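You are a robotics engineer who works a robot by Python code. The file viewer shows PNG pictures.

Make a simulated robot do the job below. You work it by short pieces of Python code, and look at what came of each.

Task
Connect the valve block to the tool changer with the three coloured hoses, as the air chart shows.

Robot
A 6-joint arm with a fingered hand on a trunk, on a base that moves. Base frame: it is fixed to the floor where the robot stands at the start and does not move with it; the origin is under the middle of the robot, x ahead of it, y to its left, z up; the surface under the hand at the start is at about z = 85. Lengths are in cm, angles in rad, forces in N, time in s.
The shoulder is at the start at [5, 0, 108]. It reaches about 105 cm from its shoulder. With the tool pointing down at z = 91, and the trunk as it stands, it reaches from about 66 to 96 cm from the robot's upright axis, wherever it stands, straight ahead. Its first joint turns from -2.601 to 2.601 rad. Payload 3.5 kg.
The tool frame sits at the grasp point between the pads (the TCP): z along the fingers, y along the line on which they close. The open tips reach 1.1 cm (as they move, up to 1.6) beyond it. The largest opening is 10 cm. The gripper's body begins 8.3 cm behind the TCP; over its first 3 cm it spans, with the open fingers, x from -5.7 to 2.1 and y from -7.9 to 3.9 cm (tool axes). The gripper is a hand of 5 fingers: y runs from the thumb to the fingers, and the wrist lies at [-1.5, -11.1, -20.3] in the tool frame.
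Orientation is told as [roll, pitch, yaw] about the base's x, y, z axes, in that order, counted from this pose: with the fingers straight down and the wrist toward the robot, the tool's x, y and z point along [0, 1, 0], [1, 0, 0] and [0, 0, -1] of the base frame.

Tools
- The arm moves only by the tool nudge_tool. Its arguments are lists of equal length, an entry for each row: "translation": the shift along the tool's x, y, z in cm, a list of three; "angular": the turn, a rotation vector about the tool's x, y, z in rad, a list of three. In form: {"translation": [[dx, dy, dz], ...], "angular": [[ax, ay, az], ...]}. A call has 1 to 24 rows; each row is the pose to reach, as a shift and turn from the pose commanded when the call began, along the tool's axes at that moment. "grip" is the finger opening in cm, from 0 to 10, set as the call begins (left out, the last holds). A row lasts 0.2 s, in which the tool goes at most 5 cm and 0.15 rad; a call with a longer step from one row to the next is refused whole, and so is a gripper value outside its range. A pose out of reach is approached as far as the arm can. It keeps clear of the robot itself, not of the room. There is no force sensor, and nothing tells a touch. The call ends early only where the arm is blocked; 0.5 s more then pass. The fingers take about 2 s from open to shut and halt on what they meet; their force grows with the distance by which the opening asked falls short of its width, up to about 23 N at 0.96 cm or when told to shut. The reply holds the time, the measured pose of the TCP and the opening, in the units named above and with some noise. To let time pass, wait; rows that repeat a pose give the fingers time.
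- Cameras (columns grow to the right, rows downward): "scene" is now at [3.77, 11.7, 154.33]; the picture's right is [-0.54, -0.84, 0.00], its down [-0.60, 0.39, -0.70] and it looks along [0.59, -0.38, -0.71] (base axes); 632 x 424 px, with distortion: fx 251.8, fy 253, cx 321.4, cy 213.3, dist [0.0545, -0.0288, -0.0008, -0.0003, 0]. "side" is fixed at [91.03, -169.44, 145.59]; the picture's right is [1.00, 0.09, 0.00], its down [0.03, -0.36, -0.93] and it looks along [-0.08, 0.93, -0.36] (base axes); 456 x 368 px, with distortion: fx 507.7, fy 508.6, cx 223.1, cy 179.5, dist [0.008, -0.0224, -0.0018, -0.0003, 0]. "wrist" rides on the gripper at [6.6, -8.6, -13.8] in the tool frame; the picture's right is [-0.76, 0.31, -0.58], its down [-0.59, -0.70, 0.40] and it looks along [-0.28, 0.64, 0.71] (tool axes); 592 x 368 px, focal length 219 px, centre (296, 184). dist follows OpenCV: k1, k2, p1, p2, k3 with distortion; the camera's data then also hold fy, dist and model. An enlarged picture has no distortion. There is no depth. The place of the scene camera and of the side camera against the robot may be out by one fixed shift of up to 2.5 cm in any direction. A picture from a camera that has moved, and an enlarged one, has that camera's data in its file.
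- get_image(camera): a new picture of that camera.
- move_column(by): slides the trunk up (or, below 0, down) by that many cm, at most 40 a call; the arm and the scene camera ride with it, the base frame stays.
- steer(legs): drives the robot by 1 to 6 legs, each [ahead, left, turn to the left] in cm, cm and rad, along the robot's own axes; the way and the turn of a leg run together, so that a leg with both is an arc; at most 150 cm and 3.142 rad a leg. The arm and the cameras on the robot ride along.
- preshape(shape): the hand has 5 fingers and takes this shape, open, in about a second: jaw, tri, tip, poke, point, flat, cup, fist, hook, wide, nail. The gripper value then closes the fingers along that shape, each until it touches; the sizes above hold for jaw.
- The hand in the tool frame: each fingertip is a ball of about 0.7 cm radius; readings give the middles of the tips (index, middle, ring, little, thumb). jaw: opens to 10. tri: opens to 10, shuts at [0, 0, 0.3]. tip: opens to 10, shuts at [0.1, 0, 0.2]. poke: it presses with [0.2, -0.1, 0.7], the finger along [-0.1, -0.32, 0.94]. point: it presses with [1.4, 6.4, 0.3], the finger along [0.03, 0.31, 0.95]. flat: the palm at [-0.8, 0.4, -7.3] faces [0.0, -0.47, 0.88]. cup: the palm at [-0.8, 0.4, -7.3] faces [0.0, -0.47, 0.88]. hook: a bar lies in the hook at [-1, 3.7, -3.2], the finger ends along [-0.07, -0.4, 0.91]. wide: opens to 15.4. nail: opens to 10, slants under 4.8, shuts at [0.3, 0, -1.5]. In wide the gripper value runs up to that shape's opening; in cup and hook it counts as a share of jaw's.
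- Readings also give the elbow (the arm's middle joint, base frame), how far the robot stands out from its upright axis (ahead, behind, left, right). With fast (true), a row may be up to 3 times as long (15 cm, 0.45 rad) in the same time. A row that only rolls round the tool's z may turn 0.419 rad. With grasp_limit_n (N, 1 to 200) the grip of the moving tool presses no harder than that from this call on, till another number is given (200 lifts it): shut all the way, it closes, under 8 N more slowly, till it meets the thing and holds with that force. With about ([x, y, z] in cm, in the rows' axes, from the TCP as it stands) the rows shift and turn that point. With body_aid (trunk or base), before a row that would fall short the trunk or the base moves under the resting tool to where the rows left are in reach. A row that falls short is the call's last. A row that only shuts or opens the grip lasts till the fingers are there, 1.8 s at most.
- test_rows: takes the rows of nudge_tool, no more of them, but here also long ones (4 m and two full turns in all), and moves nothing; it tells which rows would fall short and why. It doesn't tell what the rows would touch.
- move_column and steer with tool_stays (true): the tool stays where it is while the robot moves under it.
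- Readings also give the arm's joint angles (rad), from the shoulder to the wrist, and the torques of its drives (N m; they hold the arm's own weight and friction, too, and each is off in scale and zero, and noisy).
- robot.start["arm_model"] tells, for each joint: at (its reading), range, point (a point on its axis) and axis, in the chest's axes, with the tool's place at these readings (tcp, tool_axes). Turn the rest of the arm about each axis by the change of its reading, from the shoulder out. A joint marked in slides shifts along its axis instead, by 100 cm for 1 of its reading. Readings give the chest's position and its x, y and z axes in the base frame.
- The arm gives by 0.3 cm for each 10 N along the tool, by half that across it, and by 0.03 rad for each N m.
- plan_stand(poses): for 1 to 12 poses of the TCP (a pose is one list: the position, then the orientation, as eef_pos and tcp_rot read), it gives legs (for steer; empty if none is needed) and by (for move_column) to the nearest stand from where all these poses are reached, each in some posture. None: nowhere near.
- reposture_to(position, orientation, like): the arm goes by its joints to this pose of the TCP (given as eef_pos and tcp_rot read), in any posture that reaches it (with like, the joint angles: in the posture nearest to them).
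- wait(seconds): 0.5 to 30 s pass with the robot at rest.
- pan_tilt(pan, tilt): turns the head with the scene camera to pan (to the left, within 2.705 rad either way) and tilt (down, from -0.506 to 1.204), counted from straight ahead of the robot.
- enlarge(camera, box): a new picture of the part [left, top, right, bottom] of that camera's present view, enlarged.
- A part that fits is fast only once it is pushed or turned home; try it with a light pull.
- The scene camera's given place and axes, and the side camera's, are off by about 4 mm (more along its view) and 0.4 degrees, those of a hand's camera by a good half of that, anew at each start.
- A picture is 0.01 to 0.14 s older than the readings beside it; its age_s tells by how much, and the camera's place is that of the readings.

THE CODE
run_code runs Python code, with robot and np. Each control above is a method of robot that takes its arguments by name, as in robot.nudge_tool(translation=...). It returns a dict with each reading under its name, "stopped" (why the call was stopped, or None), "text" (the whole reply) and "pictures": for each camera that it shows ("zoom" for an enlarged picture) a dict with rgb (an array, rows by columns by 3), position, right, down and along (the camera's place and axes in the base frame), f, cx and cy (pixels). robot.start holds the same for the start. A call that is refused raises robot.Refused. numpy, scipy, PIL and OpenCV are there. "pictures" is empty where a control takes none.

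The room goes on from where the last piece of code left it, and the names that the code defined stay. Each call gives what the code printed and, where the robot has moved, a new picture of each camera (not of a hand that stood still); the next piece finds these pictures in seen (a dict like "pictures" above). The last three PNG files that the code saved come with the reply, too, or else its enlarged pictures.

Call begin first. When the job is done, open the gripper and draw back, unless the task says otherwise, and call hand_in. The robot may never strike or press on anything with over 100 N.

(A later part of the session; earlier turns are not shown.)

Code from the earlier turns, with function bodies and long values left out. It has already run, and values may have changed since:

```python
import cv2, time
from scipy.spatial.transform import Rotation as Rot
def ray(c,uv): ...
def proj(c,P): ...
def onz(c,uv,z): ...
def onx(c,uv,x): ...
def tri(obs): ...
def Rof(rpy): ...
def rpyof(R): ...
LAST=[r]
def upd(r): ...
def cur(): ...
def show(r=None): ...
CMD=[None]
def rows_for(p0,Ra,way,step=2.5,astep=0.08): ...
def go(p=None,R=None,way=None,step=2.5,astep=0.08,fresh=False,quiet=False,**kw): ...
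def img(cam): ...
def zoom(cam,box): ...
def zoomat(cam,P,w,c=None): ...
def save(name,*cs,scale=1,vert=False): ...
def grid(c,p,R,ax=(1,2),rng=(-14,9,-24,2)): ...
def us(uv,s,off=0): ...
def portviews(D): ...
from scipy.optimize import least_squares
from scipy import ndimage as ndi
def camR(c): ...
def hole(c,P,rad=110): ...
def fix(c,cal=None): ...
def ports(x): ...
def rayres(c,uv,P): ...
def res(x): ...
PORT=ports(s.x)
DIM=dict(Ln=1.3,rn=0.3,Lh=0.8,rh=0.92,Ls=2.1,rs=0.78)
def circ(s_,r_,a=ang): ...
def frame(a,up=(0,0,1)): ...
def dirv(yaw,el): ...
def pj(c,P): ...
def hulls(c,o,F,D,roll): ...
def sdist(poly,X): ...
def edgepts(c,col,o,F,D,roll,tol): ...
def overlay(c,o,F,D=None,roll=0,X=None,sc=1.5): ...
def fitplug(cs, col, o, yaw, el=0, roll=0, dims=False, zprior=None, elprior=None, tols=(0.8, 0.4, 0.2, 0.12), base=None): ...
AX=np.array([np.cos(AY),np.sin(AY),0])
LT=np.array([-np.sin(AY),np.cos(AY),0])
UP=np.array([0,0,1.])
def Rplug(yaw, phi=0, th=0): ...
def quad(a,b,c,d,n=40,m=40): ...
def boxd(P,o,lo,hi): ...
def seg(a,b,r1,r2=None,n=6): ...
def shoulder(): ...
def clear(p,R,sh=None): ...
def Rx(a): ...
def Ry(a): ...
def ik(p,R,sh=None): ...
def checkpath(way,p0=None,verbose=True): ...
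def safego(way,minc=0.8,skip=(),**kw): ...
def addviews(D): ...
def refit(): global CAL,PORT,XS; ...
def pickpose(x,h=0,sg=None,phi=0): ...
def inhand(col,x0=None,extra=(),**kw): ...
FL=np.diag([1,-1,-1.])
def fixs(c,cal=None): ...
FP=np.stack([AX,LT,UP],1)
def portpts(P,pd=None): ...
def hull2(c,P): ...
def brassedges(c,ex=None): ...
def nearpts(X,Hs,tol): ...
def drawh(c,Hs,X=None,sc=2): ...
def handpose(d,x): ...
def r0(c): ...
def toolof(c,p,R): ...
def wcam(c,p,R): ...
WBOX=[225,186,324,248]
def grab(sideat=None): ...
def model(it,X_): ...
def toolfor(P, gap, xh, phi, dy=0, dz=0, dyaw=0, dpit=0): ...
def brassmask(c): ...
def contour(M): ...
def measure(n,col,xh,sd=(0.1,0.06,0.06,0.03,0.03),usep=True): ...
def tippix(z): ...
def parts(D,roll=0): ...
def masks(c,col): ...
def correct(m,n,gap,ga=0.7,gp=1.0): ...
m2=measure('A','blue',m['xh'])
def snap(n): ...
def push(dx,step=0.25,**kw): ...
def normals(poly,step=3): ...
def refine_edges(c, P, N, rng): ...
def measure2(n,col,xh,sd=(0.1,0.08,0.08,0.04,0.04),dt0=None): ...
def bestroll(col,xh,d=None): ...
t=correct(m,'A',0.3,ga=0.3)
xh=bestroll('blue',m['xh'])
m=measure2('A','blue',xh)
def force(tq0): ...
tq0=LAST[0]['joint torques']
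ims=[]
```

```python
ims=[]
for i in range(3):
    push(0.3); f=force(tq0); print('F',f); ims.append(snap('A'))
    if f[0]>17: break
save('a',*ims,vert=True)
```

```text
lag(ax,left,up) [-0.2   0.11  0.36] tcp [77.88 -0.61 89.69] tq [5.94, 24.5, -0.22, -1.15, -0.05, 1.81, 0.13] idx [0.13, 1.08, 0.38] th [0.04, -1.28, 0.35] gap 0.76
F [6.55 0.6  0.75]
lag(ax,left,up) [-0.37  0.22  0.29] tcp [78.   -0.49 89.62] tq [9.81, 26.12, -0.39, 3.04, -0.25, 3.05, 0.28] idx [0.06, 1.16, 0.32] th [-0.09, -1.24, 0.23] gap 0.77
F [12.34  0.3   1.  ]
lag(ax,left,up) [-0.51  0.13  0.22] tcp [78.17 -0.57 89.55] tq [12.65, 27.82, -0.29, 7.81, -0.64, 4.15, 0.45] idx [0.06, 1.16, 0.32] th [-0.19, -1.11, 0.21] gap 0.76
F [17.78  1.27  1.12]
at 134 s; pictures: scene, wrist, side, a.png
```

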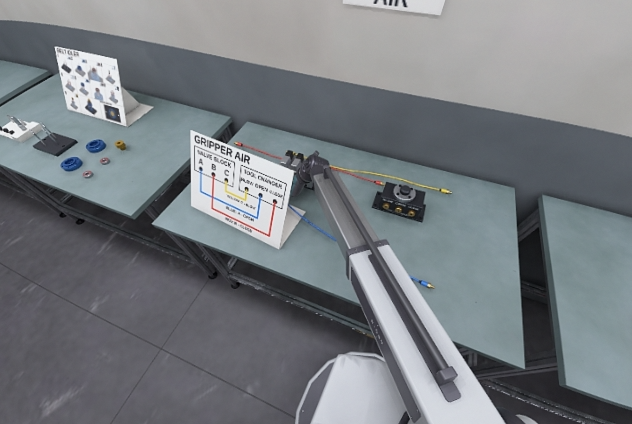

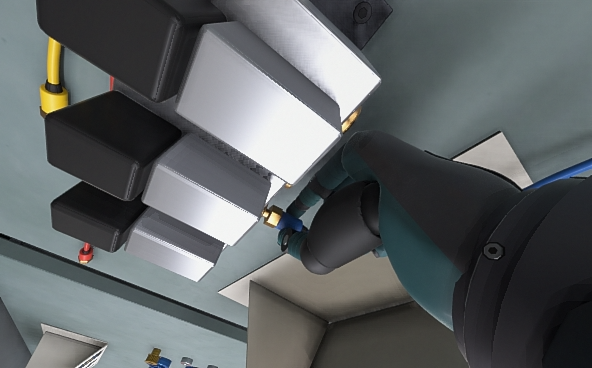

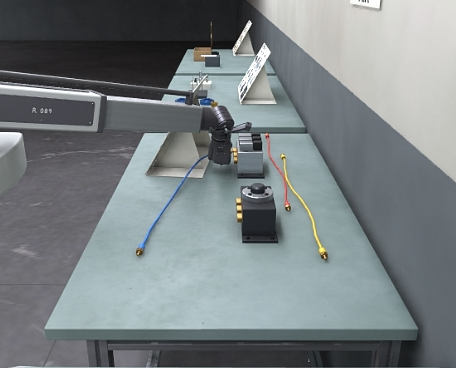

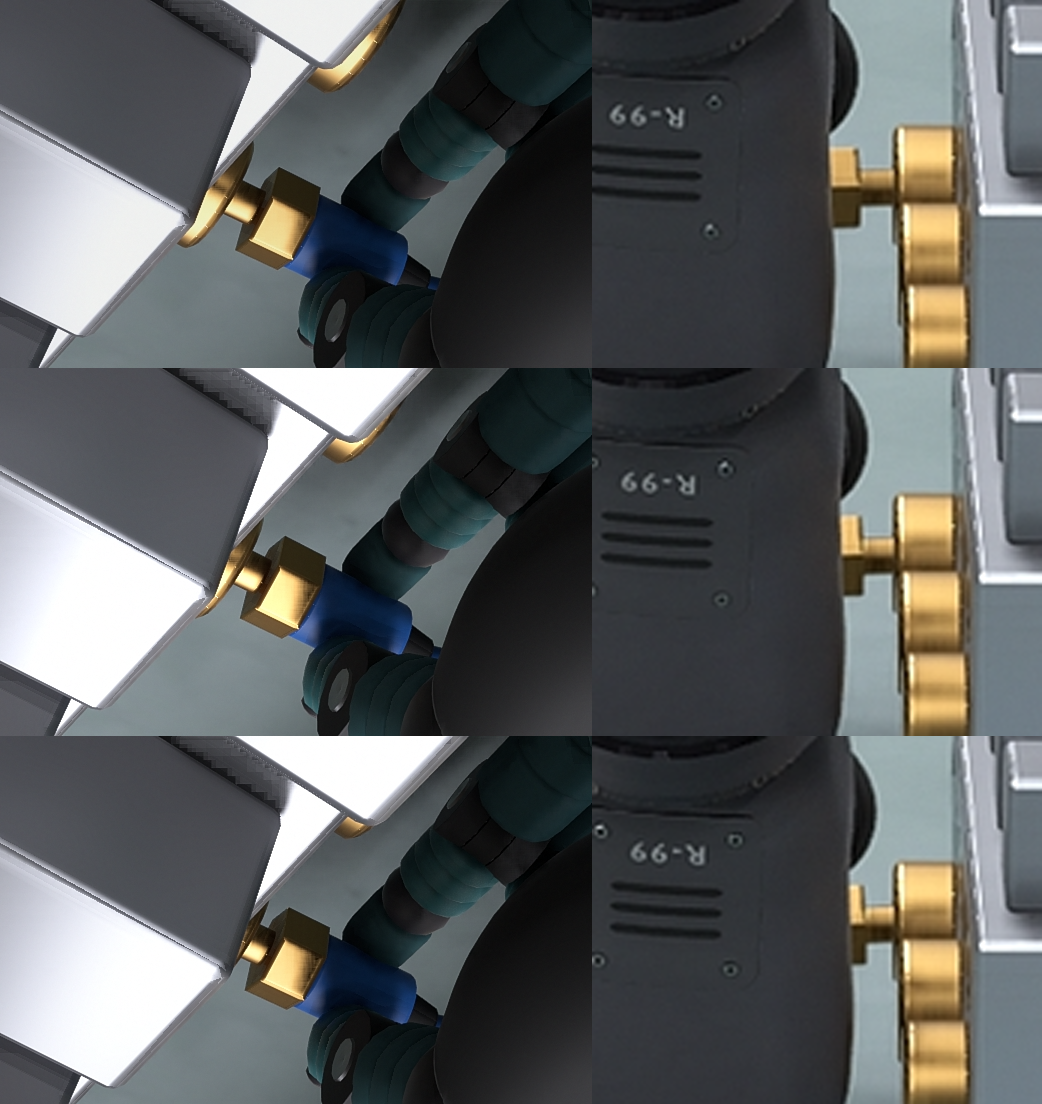

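```python
ims=[]
for i in range(3):
    push(0.22); f=force(tq0); print('F',f); ims.append(snap('A'))
    if f[0]>25: break
save('a',*ims,vert=True)
```

```text
pos err [-0.49  0.05  0.39]
t: 134.6
eef_pos: [78.41, -0.58, 89.72]
tcp_rot: [-0.201, 1.32, -1.741]
finger_gap: 0.7
shape: tip
fingertips: [[0.06, 1.16, 0.32], [-0.82, -1.52, -4.84], [-2.34, -1.89, -5.51], [-3.23, -1.65, -6.21], [-0.38, -1.11, 0.22]]
joint angles: [-0.749, 1.358, 0.0, 0.293, 0.632, -0.993, 2.065]
joint torques: [11.9, 26.66, -0.21, 4.73, -0.69, 3.41, 0.3]
elbow: [71.08, -24.34, 107.44]
joints allow a turn about the tool's z of: [0.349, -1.047]
trunk travel left (down, up): [-71.2, -0.2]
robot x, y, heading: [18.27, -69.69, 0.003]
stands out: [69.9, 33.3, 70.3, 31.0]
chest position: [18.09, -69.27, 121.78]
chest axes: [[1.0, 0.0075, 0.0022], [-0.0075, 1.0, -0.0017], [-0.0022, 0.0017, 1.0]]
head pan, tilt: [0.45, 0.948]
lag(ax,left,up) [-0.49  0.1   0.39] tcp [78.41 -0.58 89.72] tq [11.9, 26.66, -0.21, 4.73, -0.69, 3.41, 0.3] idx [0.06, 1.16, 0.32] th [-0.38, -1.11, 0.22] gap 0.7
F [15.   -0.39  0.99]
pos err [-0.45  0.12  0.41]
t: 135.2
eef_pos: [78.67, -0.49, 89.74]
tcp_rot: [-0.209, 1.318, -1.748]
finger_gap: 0.85
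shape: tip
fingertips: [[0.06, 1.16, 0.32], [-0.82, -1.52, -4.84], [-2.34, -1.89, -5.51], [-3.23, -1.65, -6.21], [-0.6, -1.1, 0.19]]
joint angles: [-0.747, 1.358, 0.0, 0.295, 0.632, -0.997, 2.066]
joint torques: [12.51, 26.77, -0.17, 5.66, -0.71, 3.79, 0.34]
elbow: [71.7, -24.05, 107.22]
joints allow a turn about the tool's z of: [0.349, -1.047]
trunk travel left (down, up): [-71.2, -0.2]
robot x, y, heading: [18.27, -69.69, 0.003]
stands out: [70.2, 33.3, 70.3, 31.0]
chest position: [18.11, -69.26, 121.78]
chest axes: [[1.0, 0.0075, 0.002], [-0.0075, 1.0, -0.0018], [-0.002, 0.0018, 1.0]]
head pan, tilt: [0.45, 0.948]
lag(ax,left,up) [-0.44  0.16  0.41] tcp [78.67 -0.49 89.74] tq [12.51, 26.77, -0.17, 5.66, -0.71, 3.79, 0.34] idx [0.06, 1.16, 0.32] th [-0.6, -1.1, 0.19] gap 0.85
F [16.05 -0.29  0.78]
pos err [-0.72  0.09  0.34]
t: 135.9
eef_pos: [78.62, -0.5, 89.67]
tcp_rot: [-0.211, 1.318, -1.75]
finger_gap: 0.86
shape: tip
fingertips: [[0.06, 1.16, 0.32], [-0.82, -1.52, -4.84], [-2.34, -1.89, -5.51], [-3.23, -1.65, -6.21], [-0.69, -1.13, 0.24]]
joint angles: [-0.745, 1.358, 0.0, 0.297, 0.634, -1.0, 2.065]
joint torques: [14.37, 27.87, -0.37, 6.82, -0.89, 4.16, 0.36]
elbow: [71.39, -24.39, 107.47]
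joints allow a turn about the tool's z of: [0.349, -1.047]
trunk travel left (down, up): [-71.2, -0.2]
robot x, y, heading: [18.26, -69.69, 0.003]
stands out: [70.3, 33.3, 70.3, 31.0]
chest position: [18.07, -69.26, 121.78]
chest axes: [[1.0, 0.0077, 0.0023], [-0.0077, 1.0, -0.0018], [-0.0023, 0.0018, 1.0]]
head pan, tilt: [0.45, 0.948]
lag(ax,left,up) [-0.71  0.16  0.34] tcp [78.62 -0.5  89.67] tq [14.37, 27.87, -0.37, 6.82, -0.89, 4.16, 0.36] idx [0.06, 1.16, 0.32] th [-0.69, -1.13, 0.24] gap 0.86
F [18.31 -0.98  1.53]
at 136 s; pictures: scene, wrist, side, a.png
```

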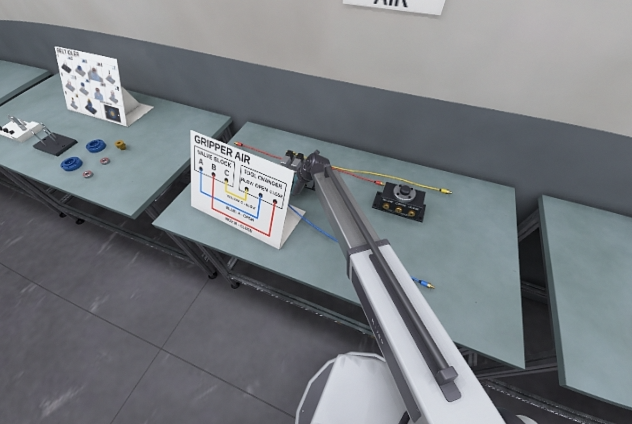

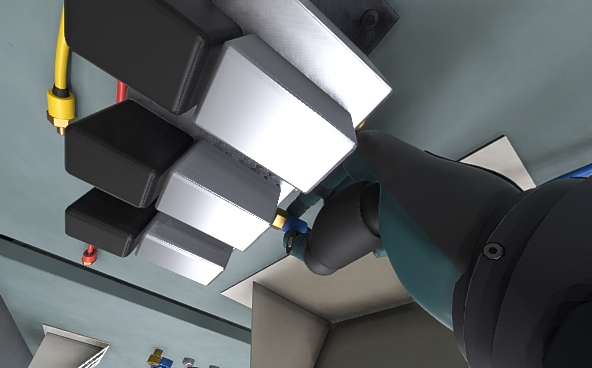

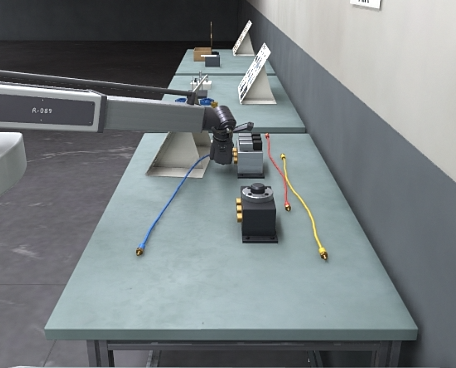

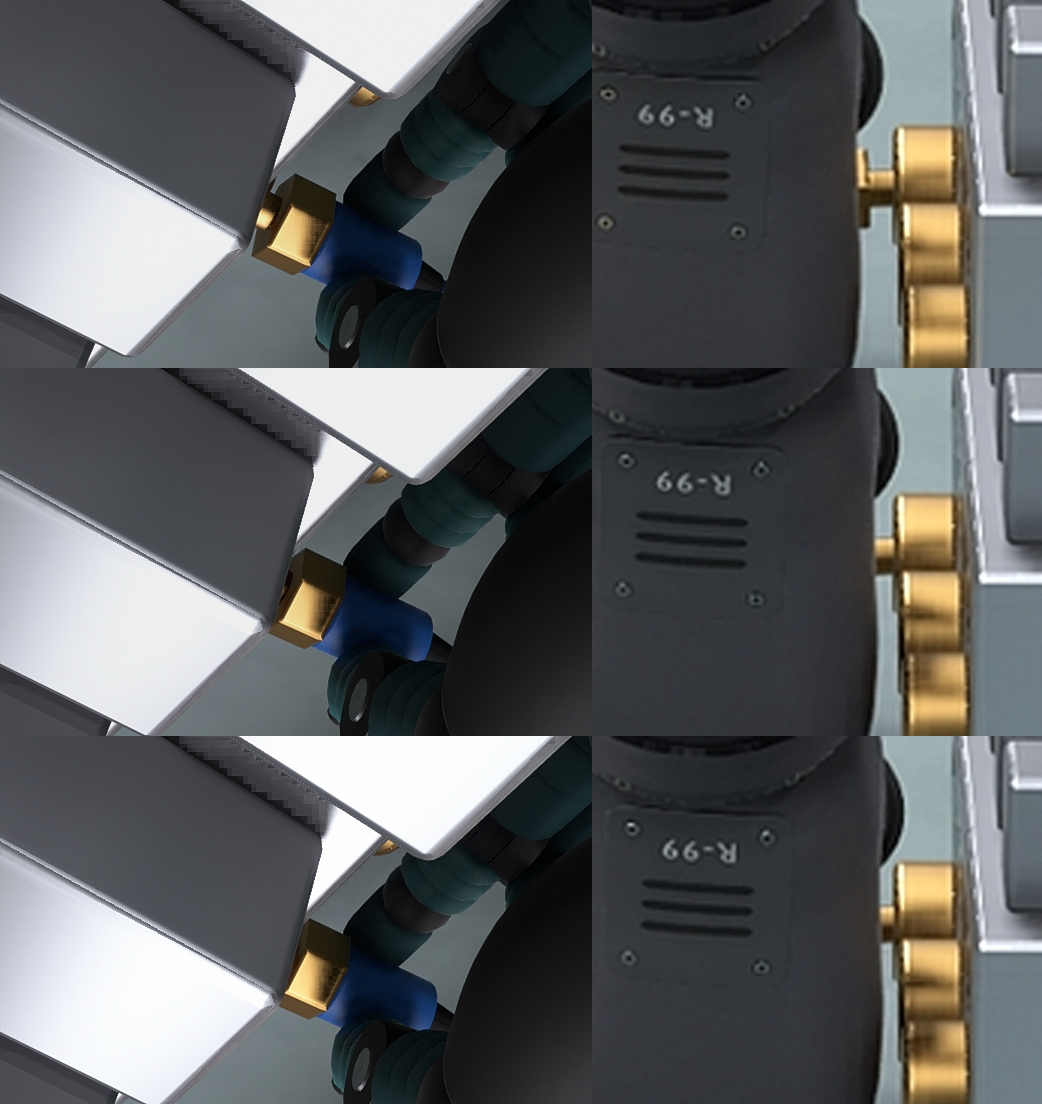

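```python
def go(p=None,R=None,way=None,step=2.5,astep=0.08,fresh=False,quiet=False,**kw):
    if CMD[0] is None or fresh: CMD[0]=cur()
    p0,Ra=CMD[0]
    if way is None: way=[(p0 if p is None else p, Ra if R is None else R)]
    T,A=rows_for(p0,Ra,way,step,astep)
    for i in range(0,len(T),24):
        p0,Ra=CMD[0]
        tr=[(Ra.T@(t-p0)).tolist() for t in T[i:i+24]]
        an=[Rot.from_matrix(Ra.T@a).as_rotvec().tolist() for a in A[i:i+24]]
        r=upd(robot.nudge_tool(translation=tr,angular=an,**kw))
        CMD[0]=(T[i:i+24][-1],A[i:i+24][-1])
        if r['stopped']:
            print('STOPPED',r['text']); CMD[0]=None; raise Exception('stopped')
    e=np.linalg.norm(cur()[0]-CMD[0][0])
    if e>1.0: print('pos err',cur()[0]-CMD[0][0])
    if not quiet: show()
    return r
ims=[]
push(-0.8); print('F',force(tq0)); ims.append(snap('A'))
for i in range(4):
    push(-0.25); f=force(tq0); print('F',f); ims.append(snap('A'))
    if f[0]<-7: break
save('a',*ims,vert=True)
```

```text
lag(ax,left,up) [0.09 0.12 0.2 ] tcp [78.63 -0.54 89.53] tq [5.2, 23.94, -0.18, -5.56, -0.17, 1.15, -0.01] idx [0.22, 1.23, 0.31] th [-0.61, -1.11, 0.24] gap 0.86
F [ 3.   -1.9   1.68]
lag(ax,left,up) [0.19 0.07 0.24] tcp [78.48 -0.6  89.57] tq [3.91, 22.65, -0.42, -9.29, 0.0, 0.31, -0.14] idx [0.22, 1.23, 0.31] th [-0.52, -1.07, 0.21] gap 0.86
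F [-0.59 -3.53  1.62]
lag(ax,left,up) [0.34 0.07 0.2 ] tcp [78.38 -0.61 89.53] tq [0.72, 21.06, -0.27, -13.06, 0.18, -0.86, -0.23] idx [0.22, 1.23, 0.31] th [-0.33, -1.09, 0.18] gap 0.86
F [-5.61 -3.52  1.25]
lag(ax,left,up) [0.51 0.14 0.29] tcp [78.29 -0.55 89.62] tq [-2.32, 18.25, -0.34, -15.76, 0.31, -1.98, -0.4] idx [0.13, 1.08, 0.3] th [-0.29, -1.24, 0.26] gap 0.86
F [-10.01  -3.14  -0.8 ]
at 139 s; pictures: scene, wrist, side, a.png
```

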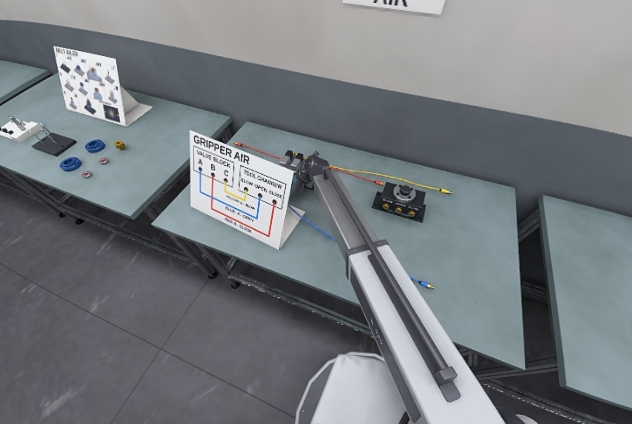

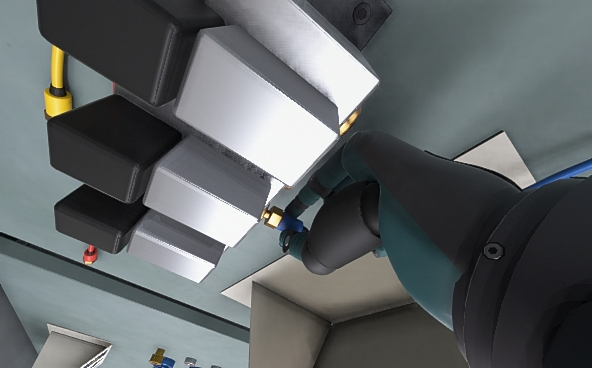

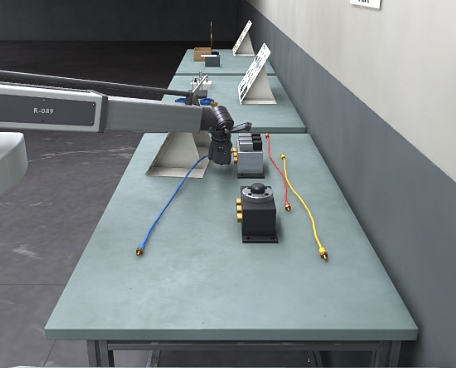

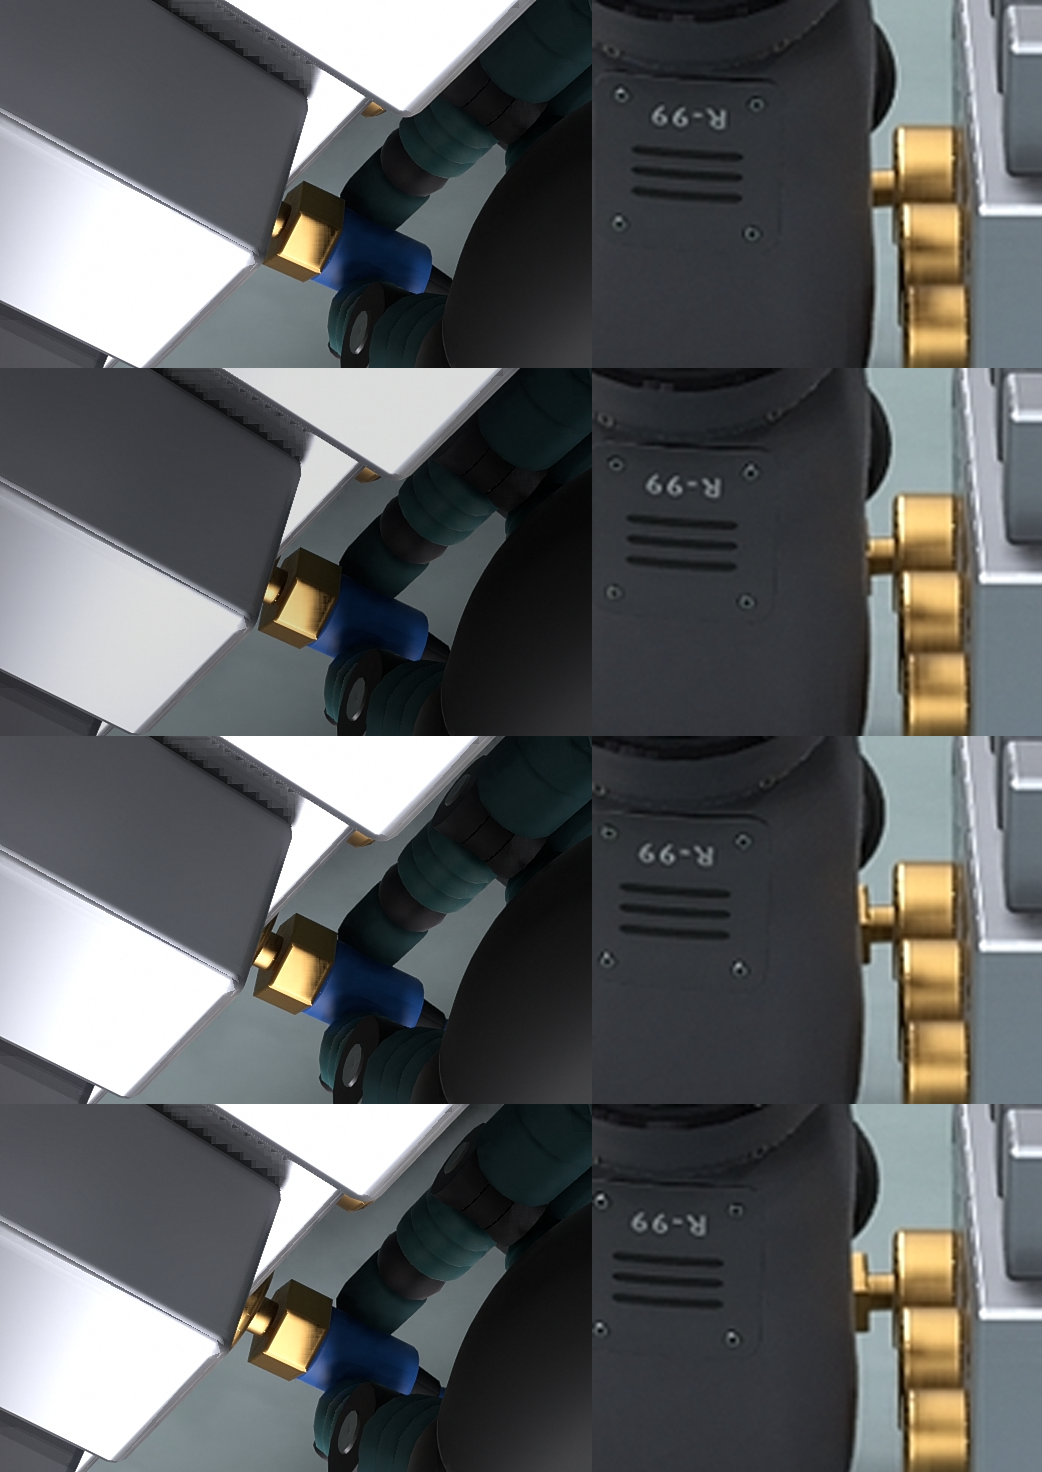

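```python
ims=[]
push(-0.2); print('F',force(tq0)); ims.append(snap('A'))
upd(robot.wait(seconds=1.5)); print('F',force(tq0)); ims.append(snap('A'))
push(0.75); print('F',force(tq0)); ims.append(snap('A'))
save('a',*ims,vert=True)
```

```text
lag(ax,left,up) [0.15 0.06 0.24] tcp [77.74 -0.68 89.57] tq [1.99, 22.65, -0.23, -5.98, 0.2, 0.53, -0.06] idx [0.13, 1.08, 0.3] th [-0.77, -1.03, 0.12] gap 0.85
F [0.24 0.49 0.46]
F [0.5  0.29 0.69]
lag(ax,left,up) [-0.19 -0.06  0.15] tcp [78.16 -0.76 89.48] tq [5.81, 25.43, -0.35, 1.67, 0.0, 2.35, 0.18] idx [0.06, 1.19, 0.33] th [-0.51, -1.07, 0.15] gap 0.53
F [8.47 2.81 0.72]
at 143 s; pictures: scene, wrist, side, a.png
```

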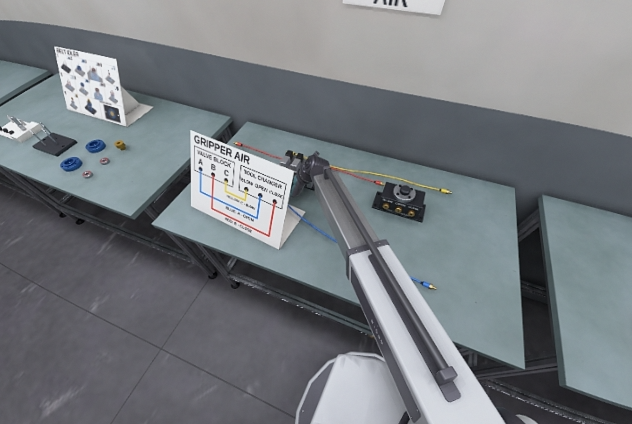

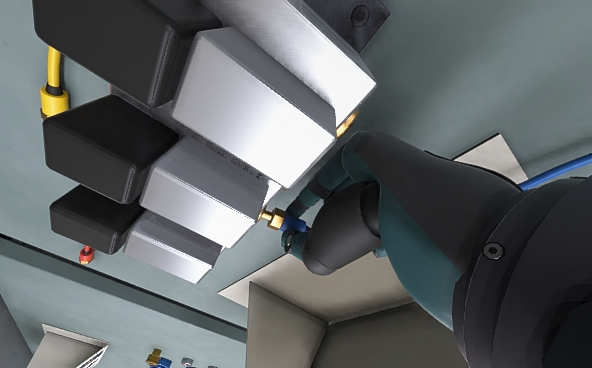

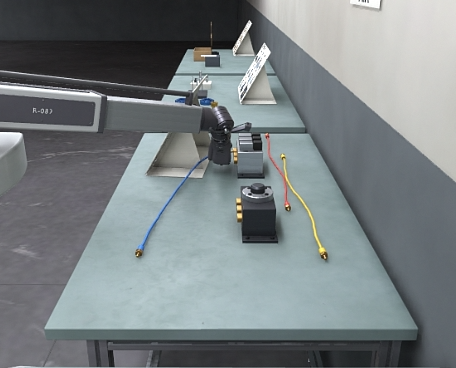

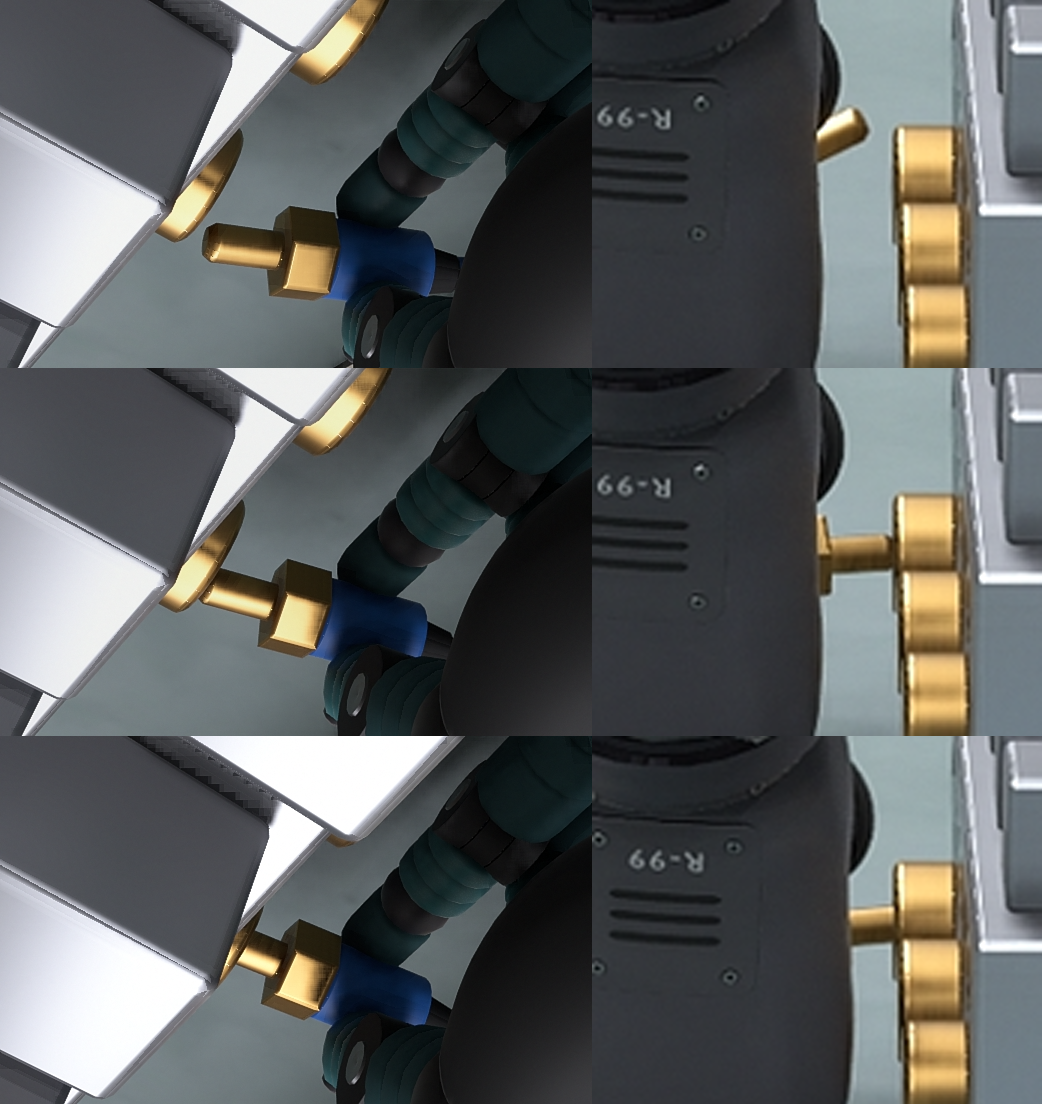

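```python
print(LAST[0]['fingertips'],LAST[0]['finger_gap'])
xh=np.array([1.6,0.2,-0.9,0.25,-0.1,0.33])
p,R=cur(); z=wcam(zoom('wrist',WBOX),p,R)
x_,ims=fitplug([z],'blue',xh[:3],xh[3],xh[4],xh[5],base=(p,R@FL),zprior=(-0.9,0.3),elprior=(-0.1,0.3))
cs=fixs(zoomat('side',PORT['A']+[-1.9,0,0.5],76)); o,F=handpose(dict(p=p,R=R),x_)
print((o+1.5*F[:,0]-PORT['A'])@FP,F[:,0]@FP)
u,v=proj(cs,PORT['A']).astype(int); i2=drawh(cs,hulls(cs,o,F,DIM,x_[5])[:2]+[hull2(cs,portpts(PORT['A']))],None,6)[6*v-276:6*v+276,6*u-400:6*u+200]
save('a',ims[0],i2)
```

```text
[[0.06, 1.19, 0.33], [-0.82, -1.52, -4.84], [-2.34, -1.89, -5.51], [-3.23, -1.65, -6.21], [-0.51, -1.07, 0.15]] 0.53
fit [1.609, 0.018, -0.888, 0.149, -0.173, 1.407] med res cm 0.005 [202]
[ 0.68  0.2  -0.2 ] [0.99 0.14 0.06]
at 143 s; pictures: a.png
```

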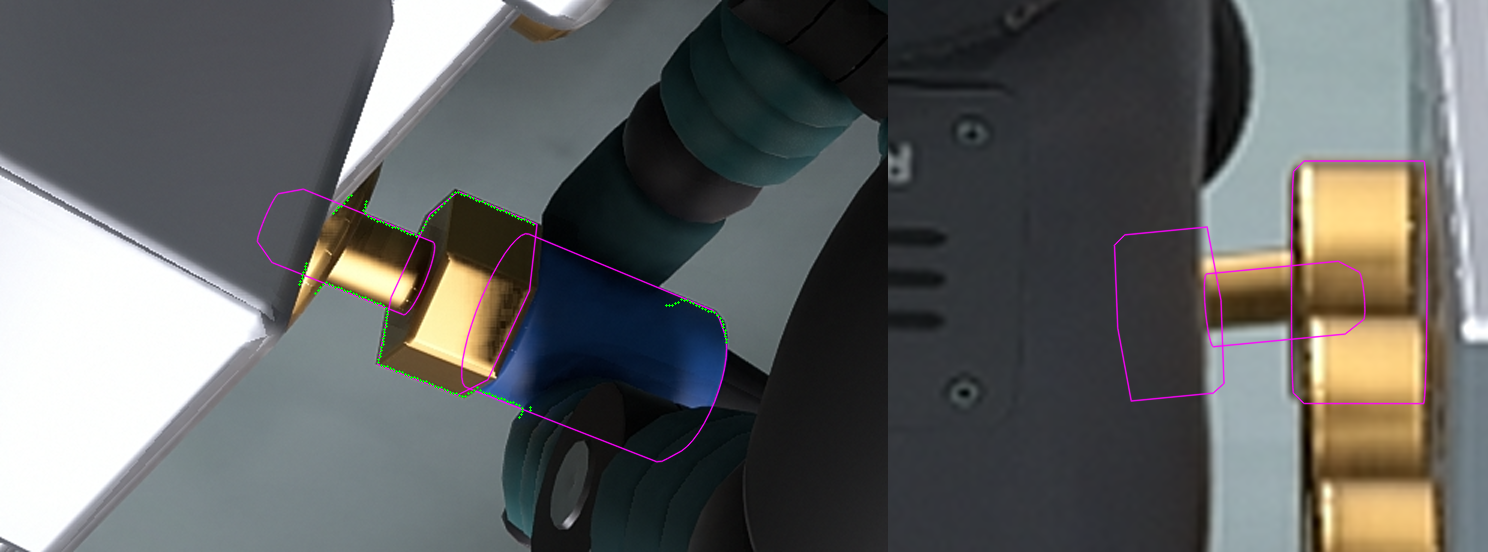

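```python
ims=[]
p0,Ra=CMD[0]; go(p0+0.1*LT+0.05*UP+0.2*AX,Ra,quiet=True); print('F',force(tq0)); ims.append(snap('A'))
for i in range(4):
    push(0.22); f=force(tq0); print('F',f); ims.append(snap('A'))
    if f[0]>14: break
save('a',*ims,vert=True)
```

```text
F [7.55 2.   1.71]
lag(ax,left,up) [-0.26  0.11  0.26] tcp [78.49 -0.46 89.64] tq [8.25, 27.11, -0.24, 3.78, -0.04, 2.84, 0.17] idx [0.06, 1.19, 0.33] th [-0.55, -1.14, 0.2] gap 0.55
F [11.86  2.34  1.8 ]
lag(ax,left,up) [-0.37  0.01  0.23] tcp [78.61 -0.55 89.61] tq [10.86, 28.75, -0.19, 7.22, -0.23, 3.95, 0.25] idx [0.06, 1.19, 0.33] th [-0.61, -1.08, 0.21] gap 0.56
F [16.25  2.61  2.34]
at 145 s; pictures: scene, wrist, side, a.png
```

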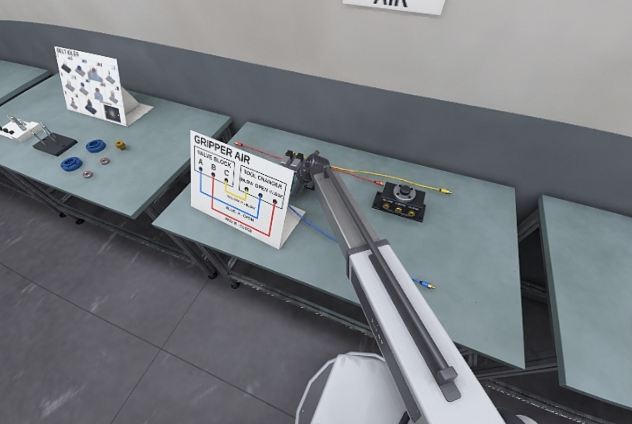

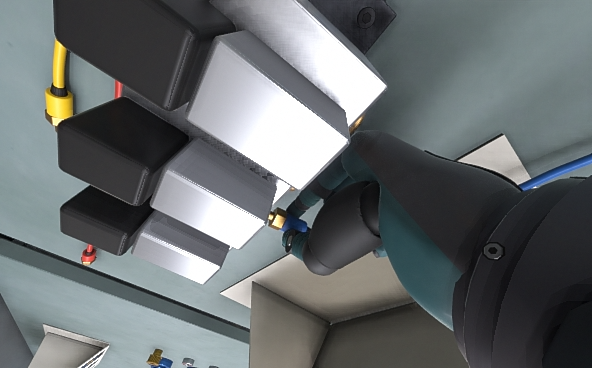

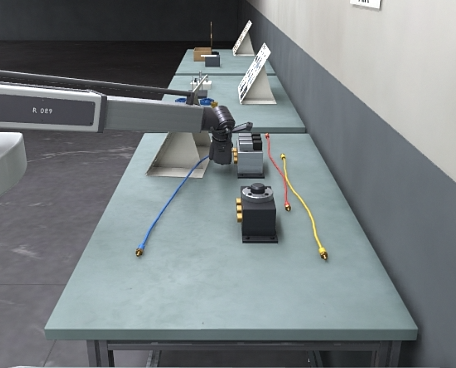

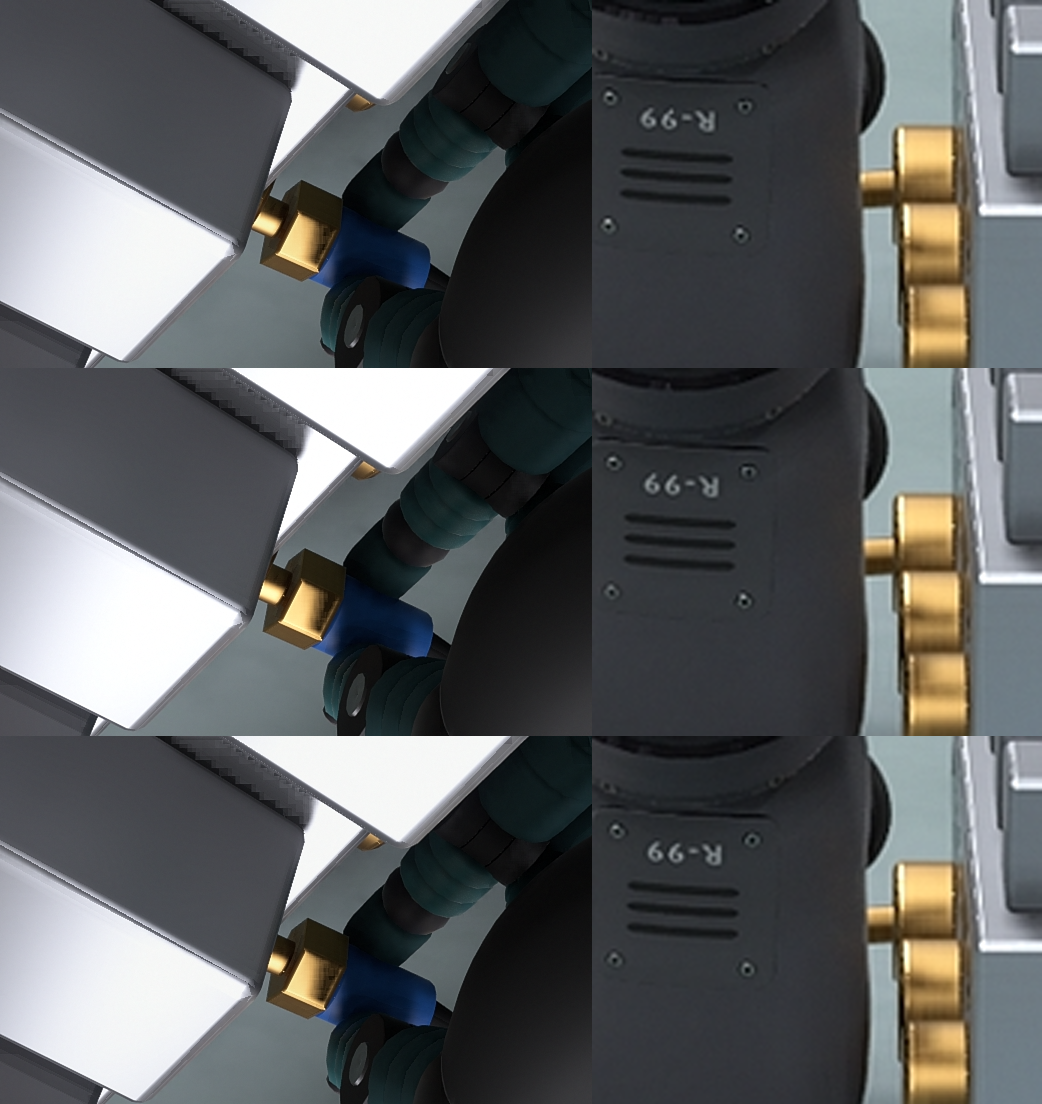

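```python
ims=[]
push(-0.55); print('F',force(tq0)); ims.append(snap('A'))
go(grip=0,grasp_limit_n=3); upd(robot.wait(seconds=0.5)); print('F',force(tq0),LAST[0]['fingertips']); ims.append(snap('A'))
go(grip=2.2); print('F',force(tq0),LAST[0]['fingertips']); ims.append(snap('A'))
save('a',*ims,vert=True)
```

```text
lag(ax,left,up) [ 0.08 -0.03  0.25] tcp [78.51 -0.6  89.63] tq [5.21, 25.45, -0.28, -1.5, -0.03, 1.84, 0.08] idx [0.06, 1.19, 0.33] th [-0.53, -1.13, 0.21] gap 0.56
F [5.95 1.14 1.87]
t 146.1 pos [78.47, -0.59, 89.68] rot [-0.189, 1.321, -1.733] gap 0.86 q [-0.75, 1.358, 0.0, 0.291, 0.628, -0.988, 2.07] stop None
F [3.96 0.9  0.98] [[0.11, 1.36, 0.32], [-0.81, -1.61, -4.6], [-2.25, -1.88, -5.37], [-3.22, -1.68, -6.12], [-0.26, -1.22, 0.18]]
t 148.1 pos [78.47, -0.47, 89.6] rot [-0.187, 1.322, -1.733] gap 2.48 q [-0.75, 1.358, 0.0, 0.291, 0.628, -0.986, 2.068] stop None
F [0.58 0.11 0.34] [[-0.01, 1.82, 0.41], [-0.75, -1.51, -3.59], [-2.3, -1.73, -4.19], [-3.22, -1.74, -5.12], [-0.09, -1.9, 0.31]]
at 148 s; pictures: scene, wrist, side, a.png
```

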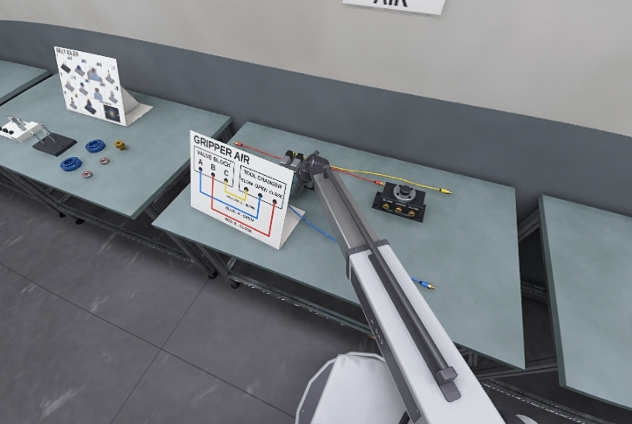

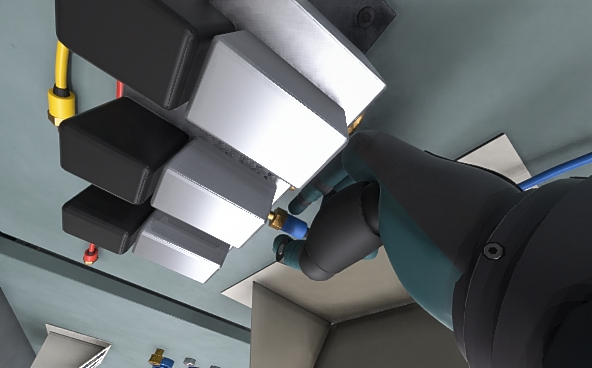

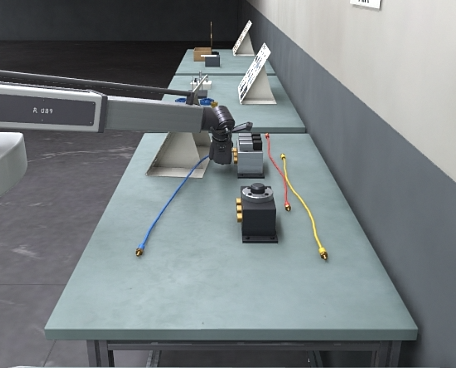

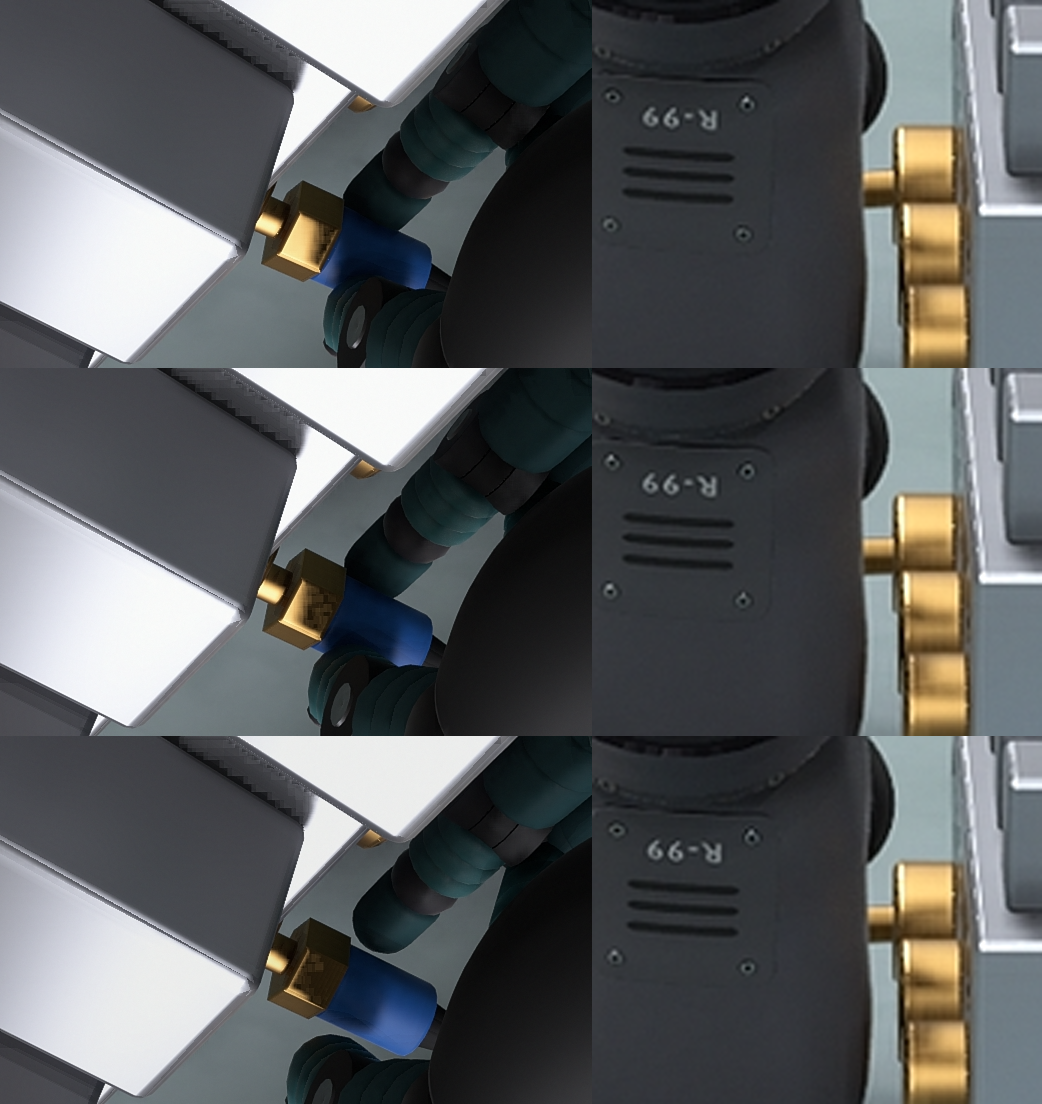

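```python
p0,Ra=CMD[0]
w1=(p0-Ra[:,2]*2.5-0.6*AX,Ra); w2=(w1[0]-8*LT+2*UP-0.5*AX,Ra); w3=(w2[0]-12*LT+5*UP,Ra)
safego([w1,w2],skip=('ports',),step=1.0)
def gapview(n,w=76):
    P=PORT[n]; cs=fixs(zoomat('side',P+[-1.9,0,0.5],w)); u,v=proj(cs,P).astype(int)
    im=drawh(cs,[],None,5)
    for s_ in np.arange(0,1.6,0.25):
        q=(pj(cs,np.array([P-s_*AX+UP*1.0,P-s_*AX+UP*(1.6 if s_%0.5==0 else 1.3)]))+.5)*5-.5; cv2.line(im,tuple(q[0].astype(int).tolist()),tuple(q[1].astype(int).tolist()),(255,0,0),1)
    return im[max(0,5*v-230):5*v+230,max(0,5*u-480):5*u+170]
safego([w3],step=2)
upd(robot.preshape(shape='tri')); go(grip=2.8); print(LAST[0]['fingertips'])
g1=gapview('A'); zw=zoomat('wrist',PORT['A']-2*AX,99)
save('a',g1,zw)
```

```text
{'h-chart': 3.46, 'table': 1.7, 'vb': 1.93, 'tc': 13.77, 'ports': 0.76, 'beam': 4.82, 'wall': 28.33} 
 L,el,q5,q6,q7 min [69.72 -0.22  0.63 -1.06  1.98] max [76.06 -0.2   0.65 -0.99  2.06]
t 151.0 pos [78.33, -11.01, 92.31] rot [-0.186, 1.322, -1.73] gap 2.47 q [-0.641, 1.375, 0.0, 0.218, 0.653, -1.065, 1.981] stop None
{'h-chart': 6.01, 'table': 4.56, 'vb': 3.75, 'tc': 9.88, 'ports': 3.33, 'beam': 12.72, 'wall': 29.19} 
 L,el,q5,q6,q7 min [63.42 -0.2   0.65 -1.2   1.88] max [68.95 -0.14  0.67 -1.07  1.97]
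t 152.9 pos [79.39, -22.88, 97.13] rot [-0.188, 1.323, -1.731] gap 2.47 q [-0.48, 1.431, 0.0, 0.155, 0.668, -1.206, 1.88] stop None
t 155.9 pos [79.43, -22.88, 97.15] rot [-0.188, 1.323, -1.731] gap 2.79 q [-0.48, 1.431, 0.0, 0.155, 0.668, -1.206, 1.88] stop None
[[0.93, 1.87, 0.38], [-0.9, 1.9, 0.34], [-2.39, -1.69, -4.32], [-3.3, -1.54, -5.16], [-0.06, -2.1, 0.31]]
at 156 s; pictures: scene, wrist, side, a.png
```

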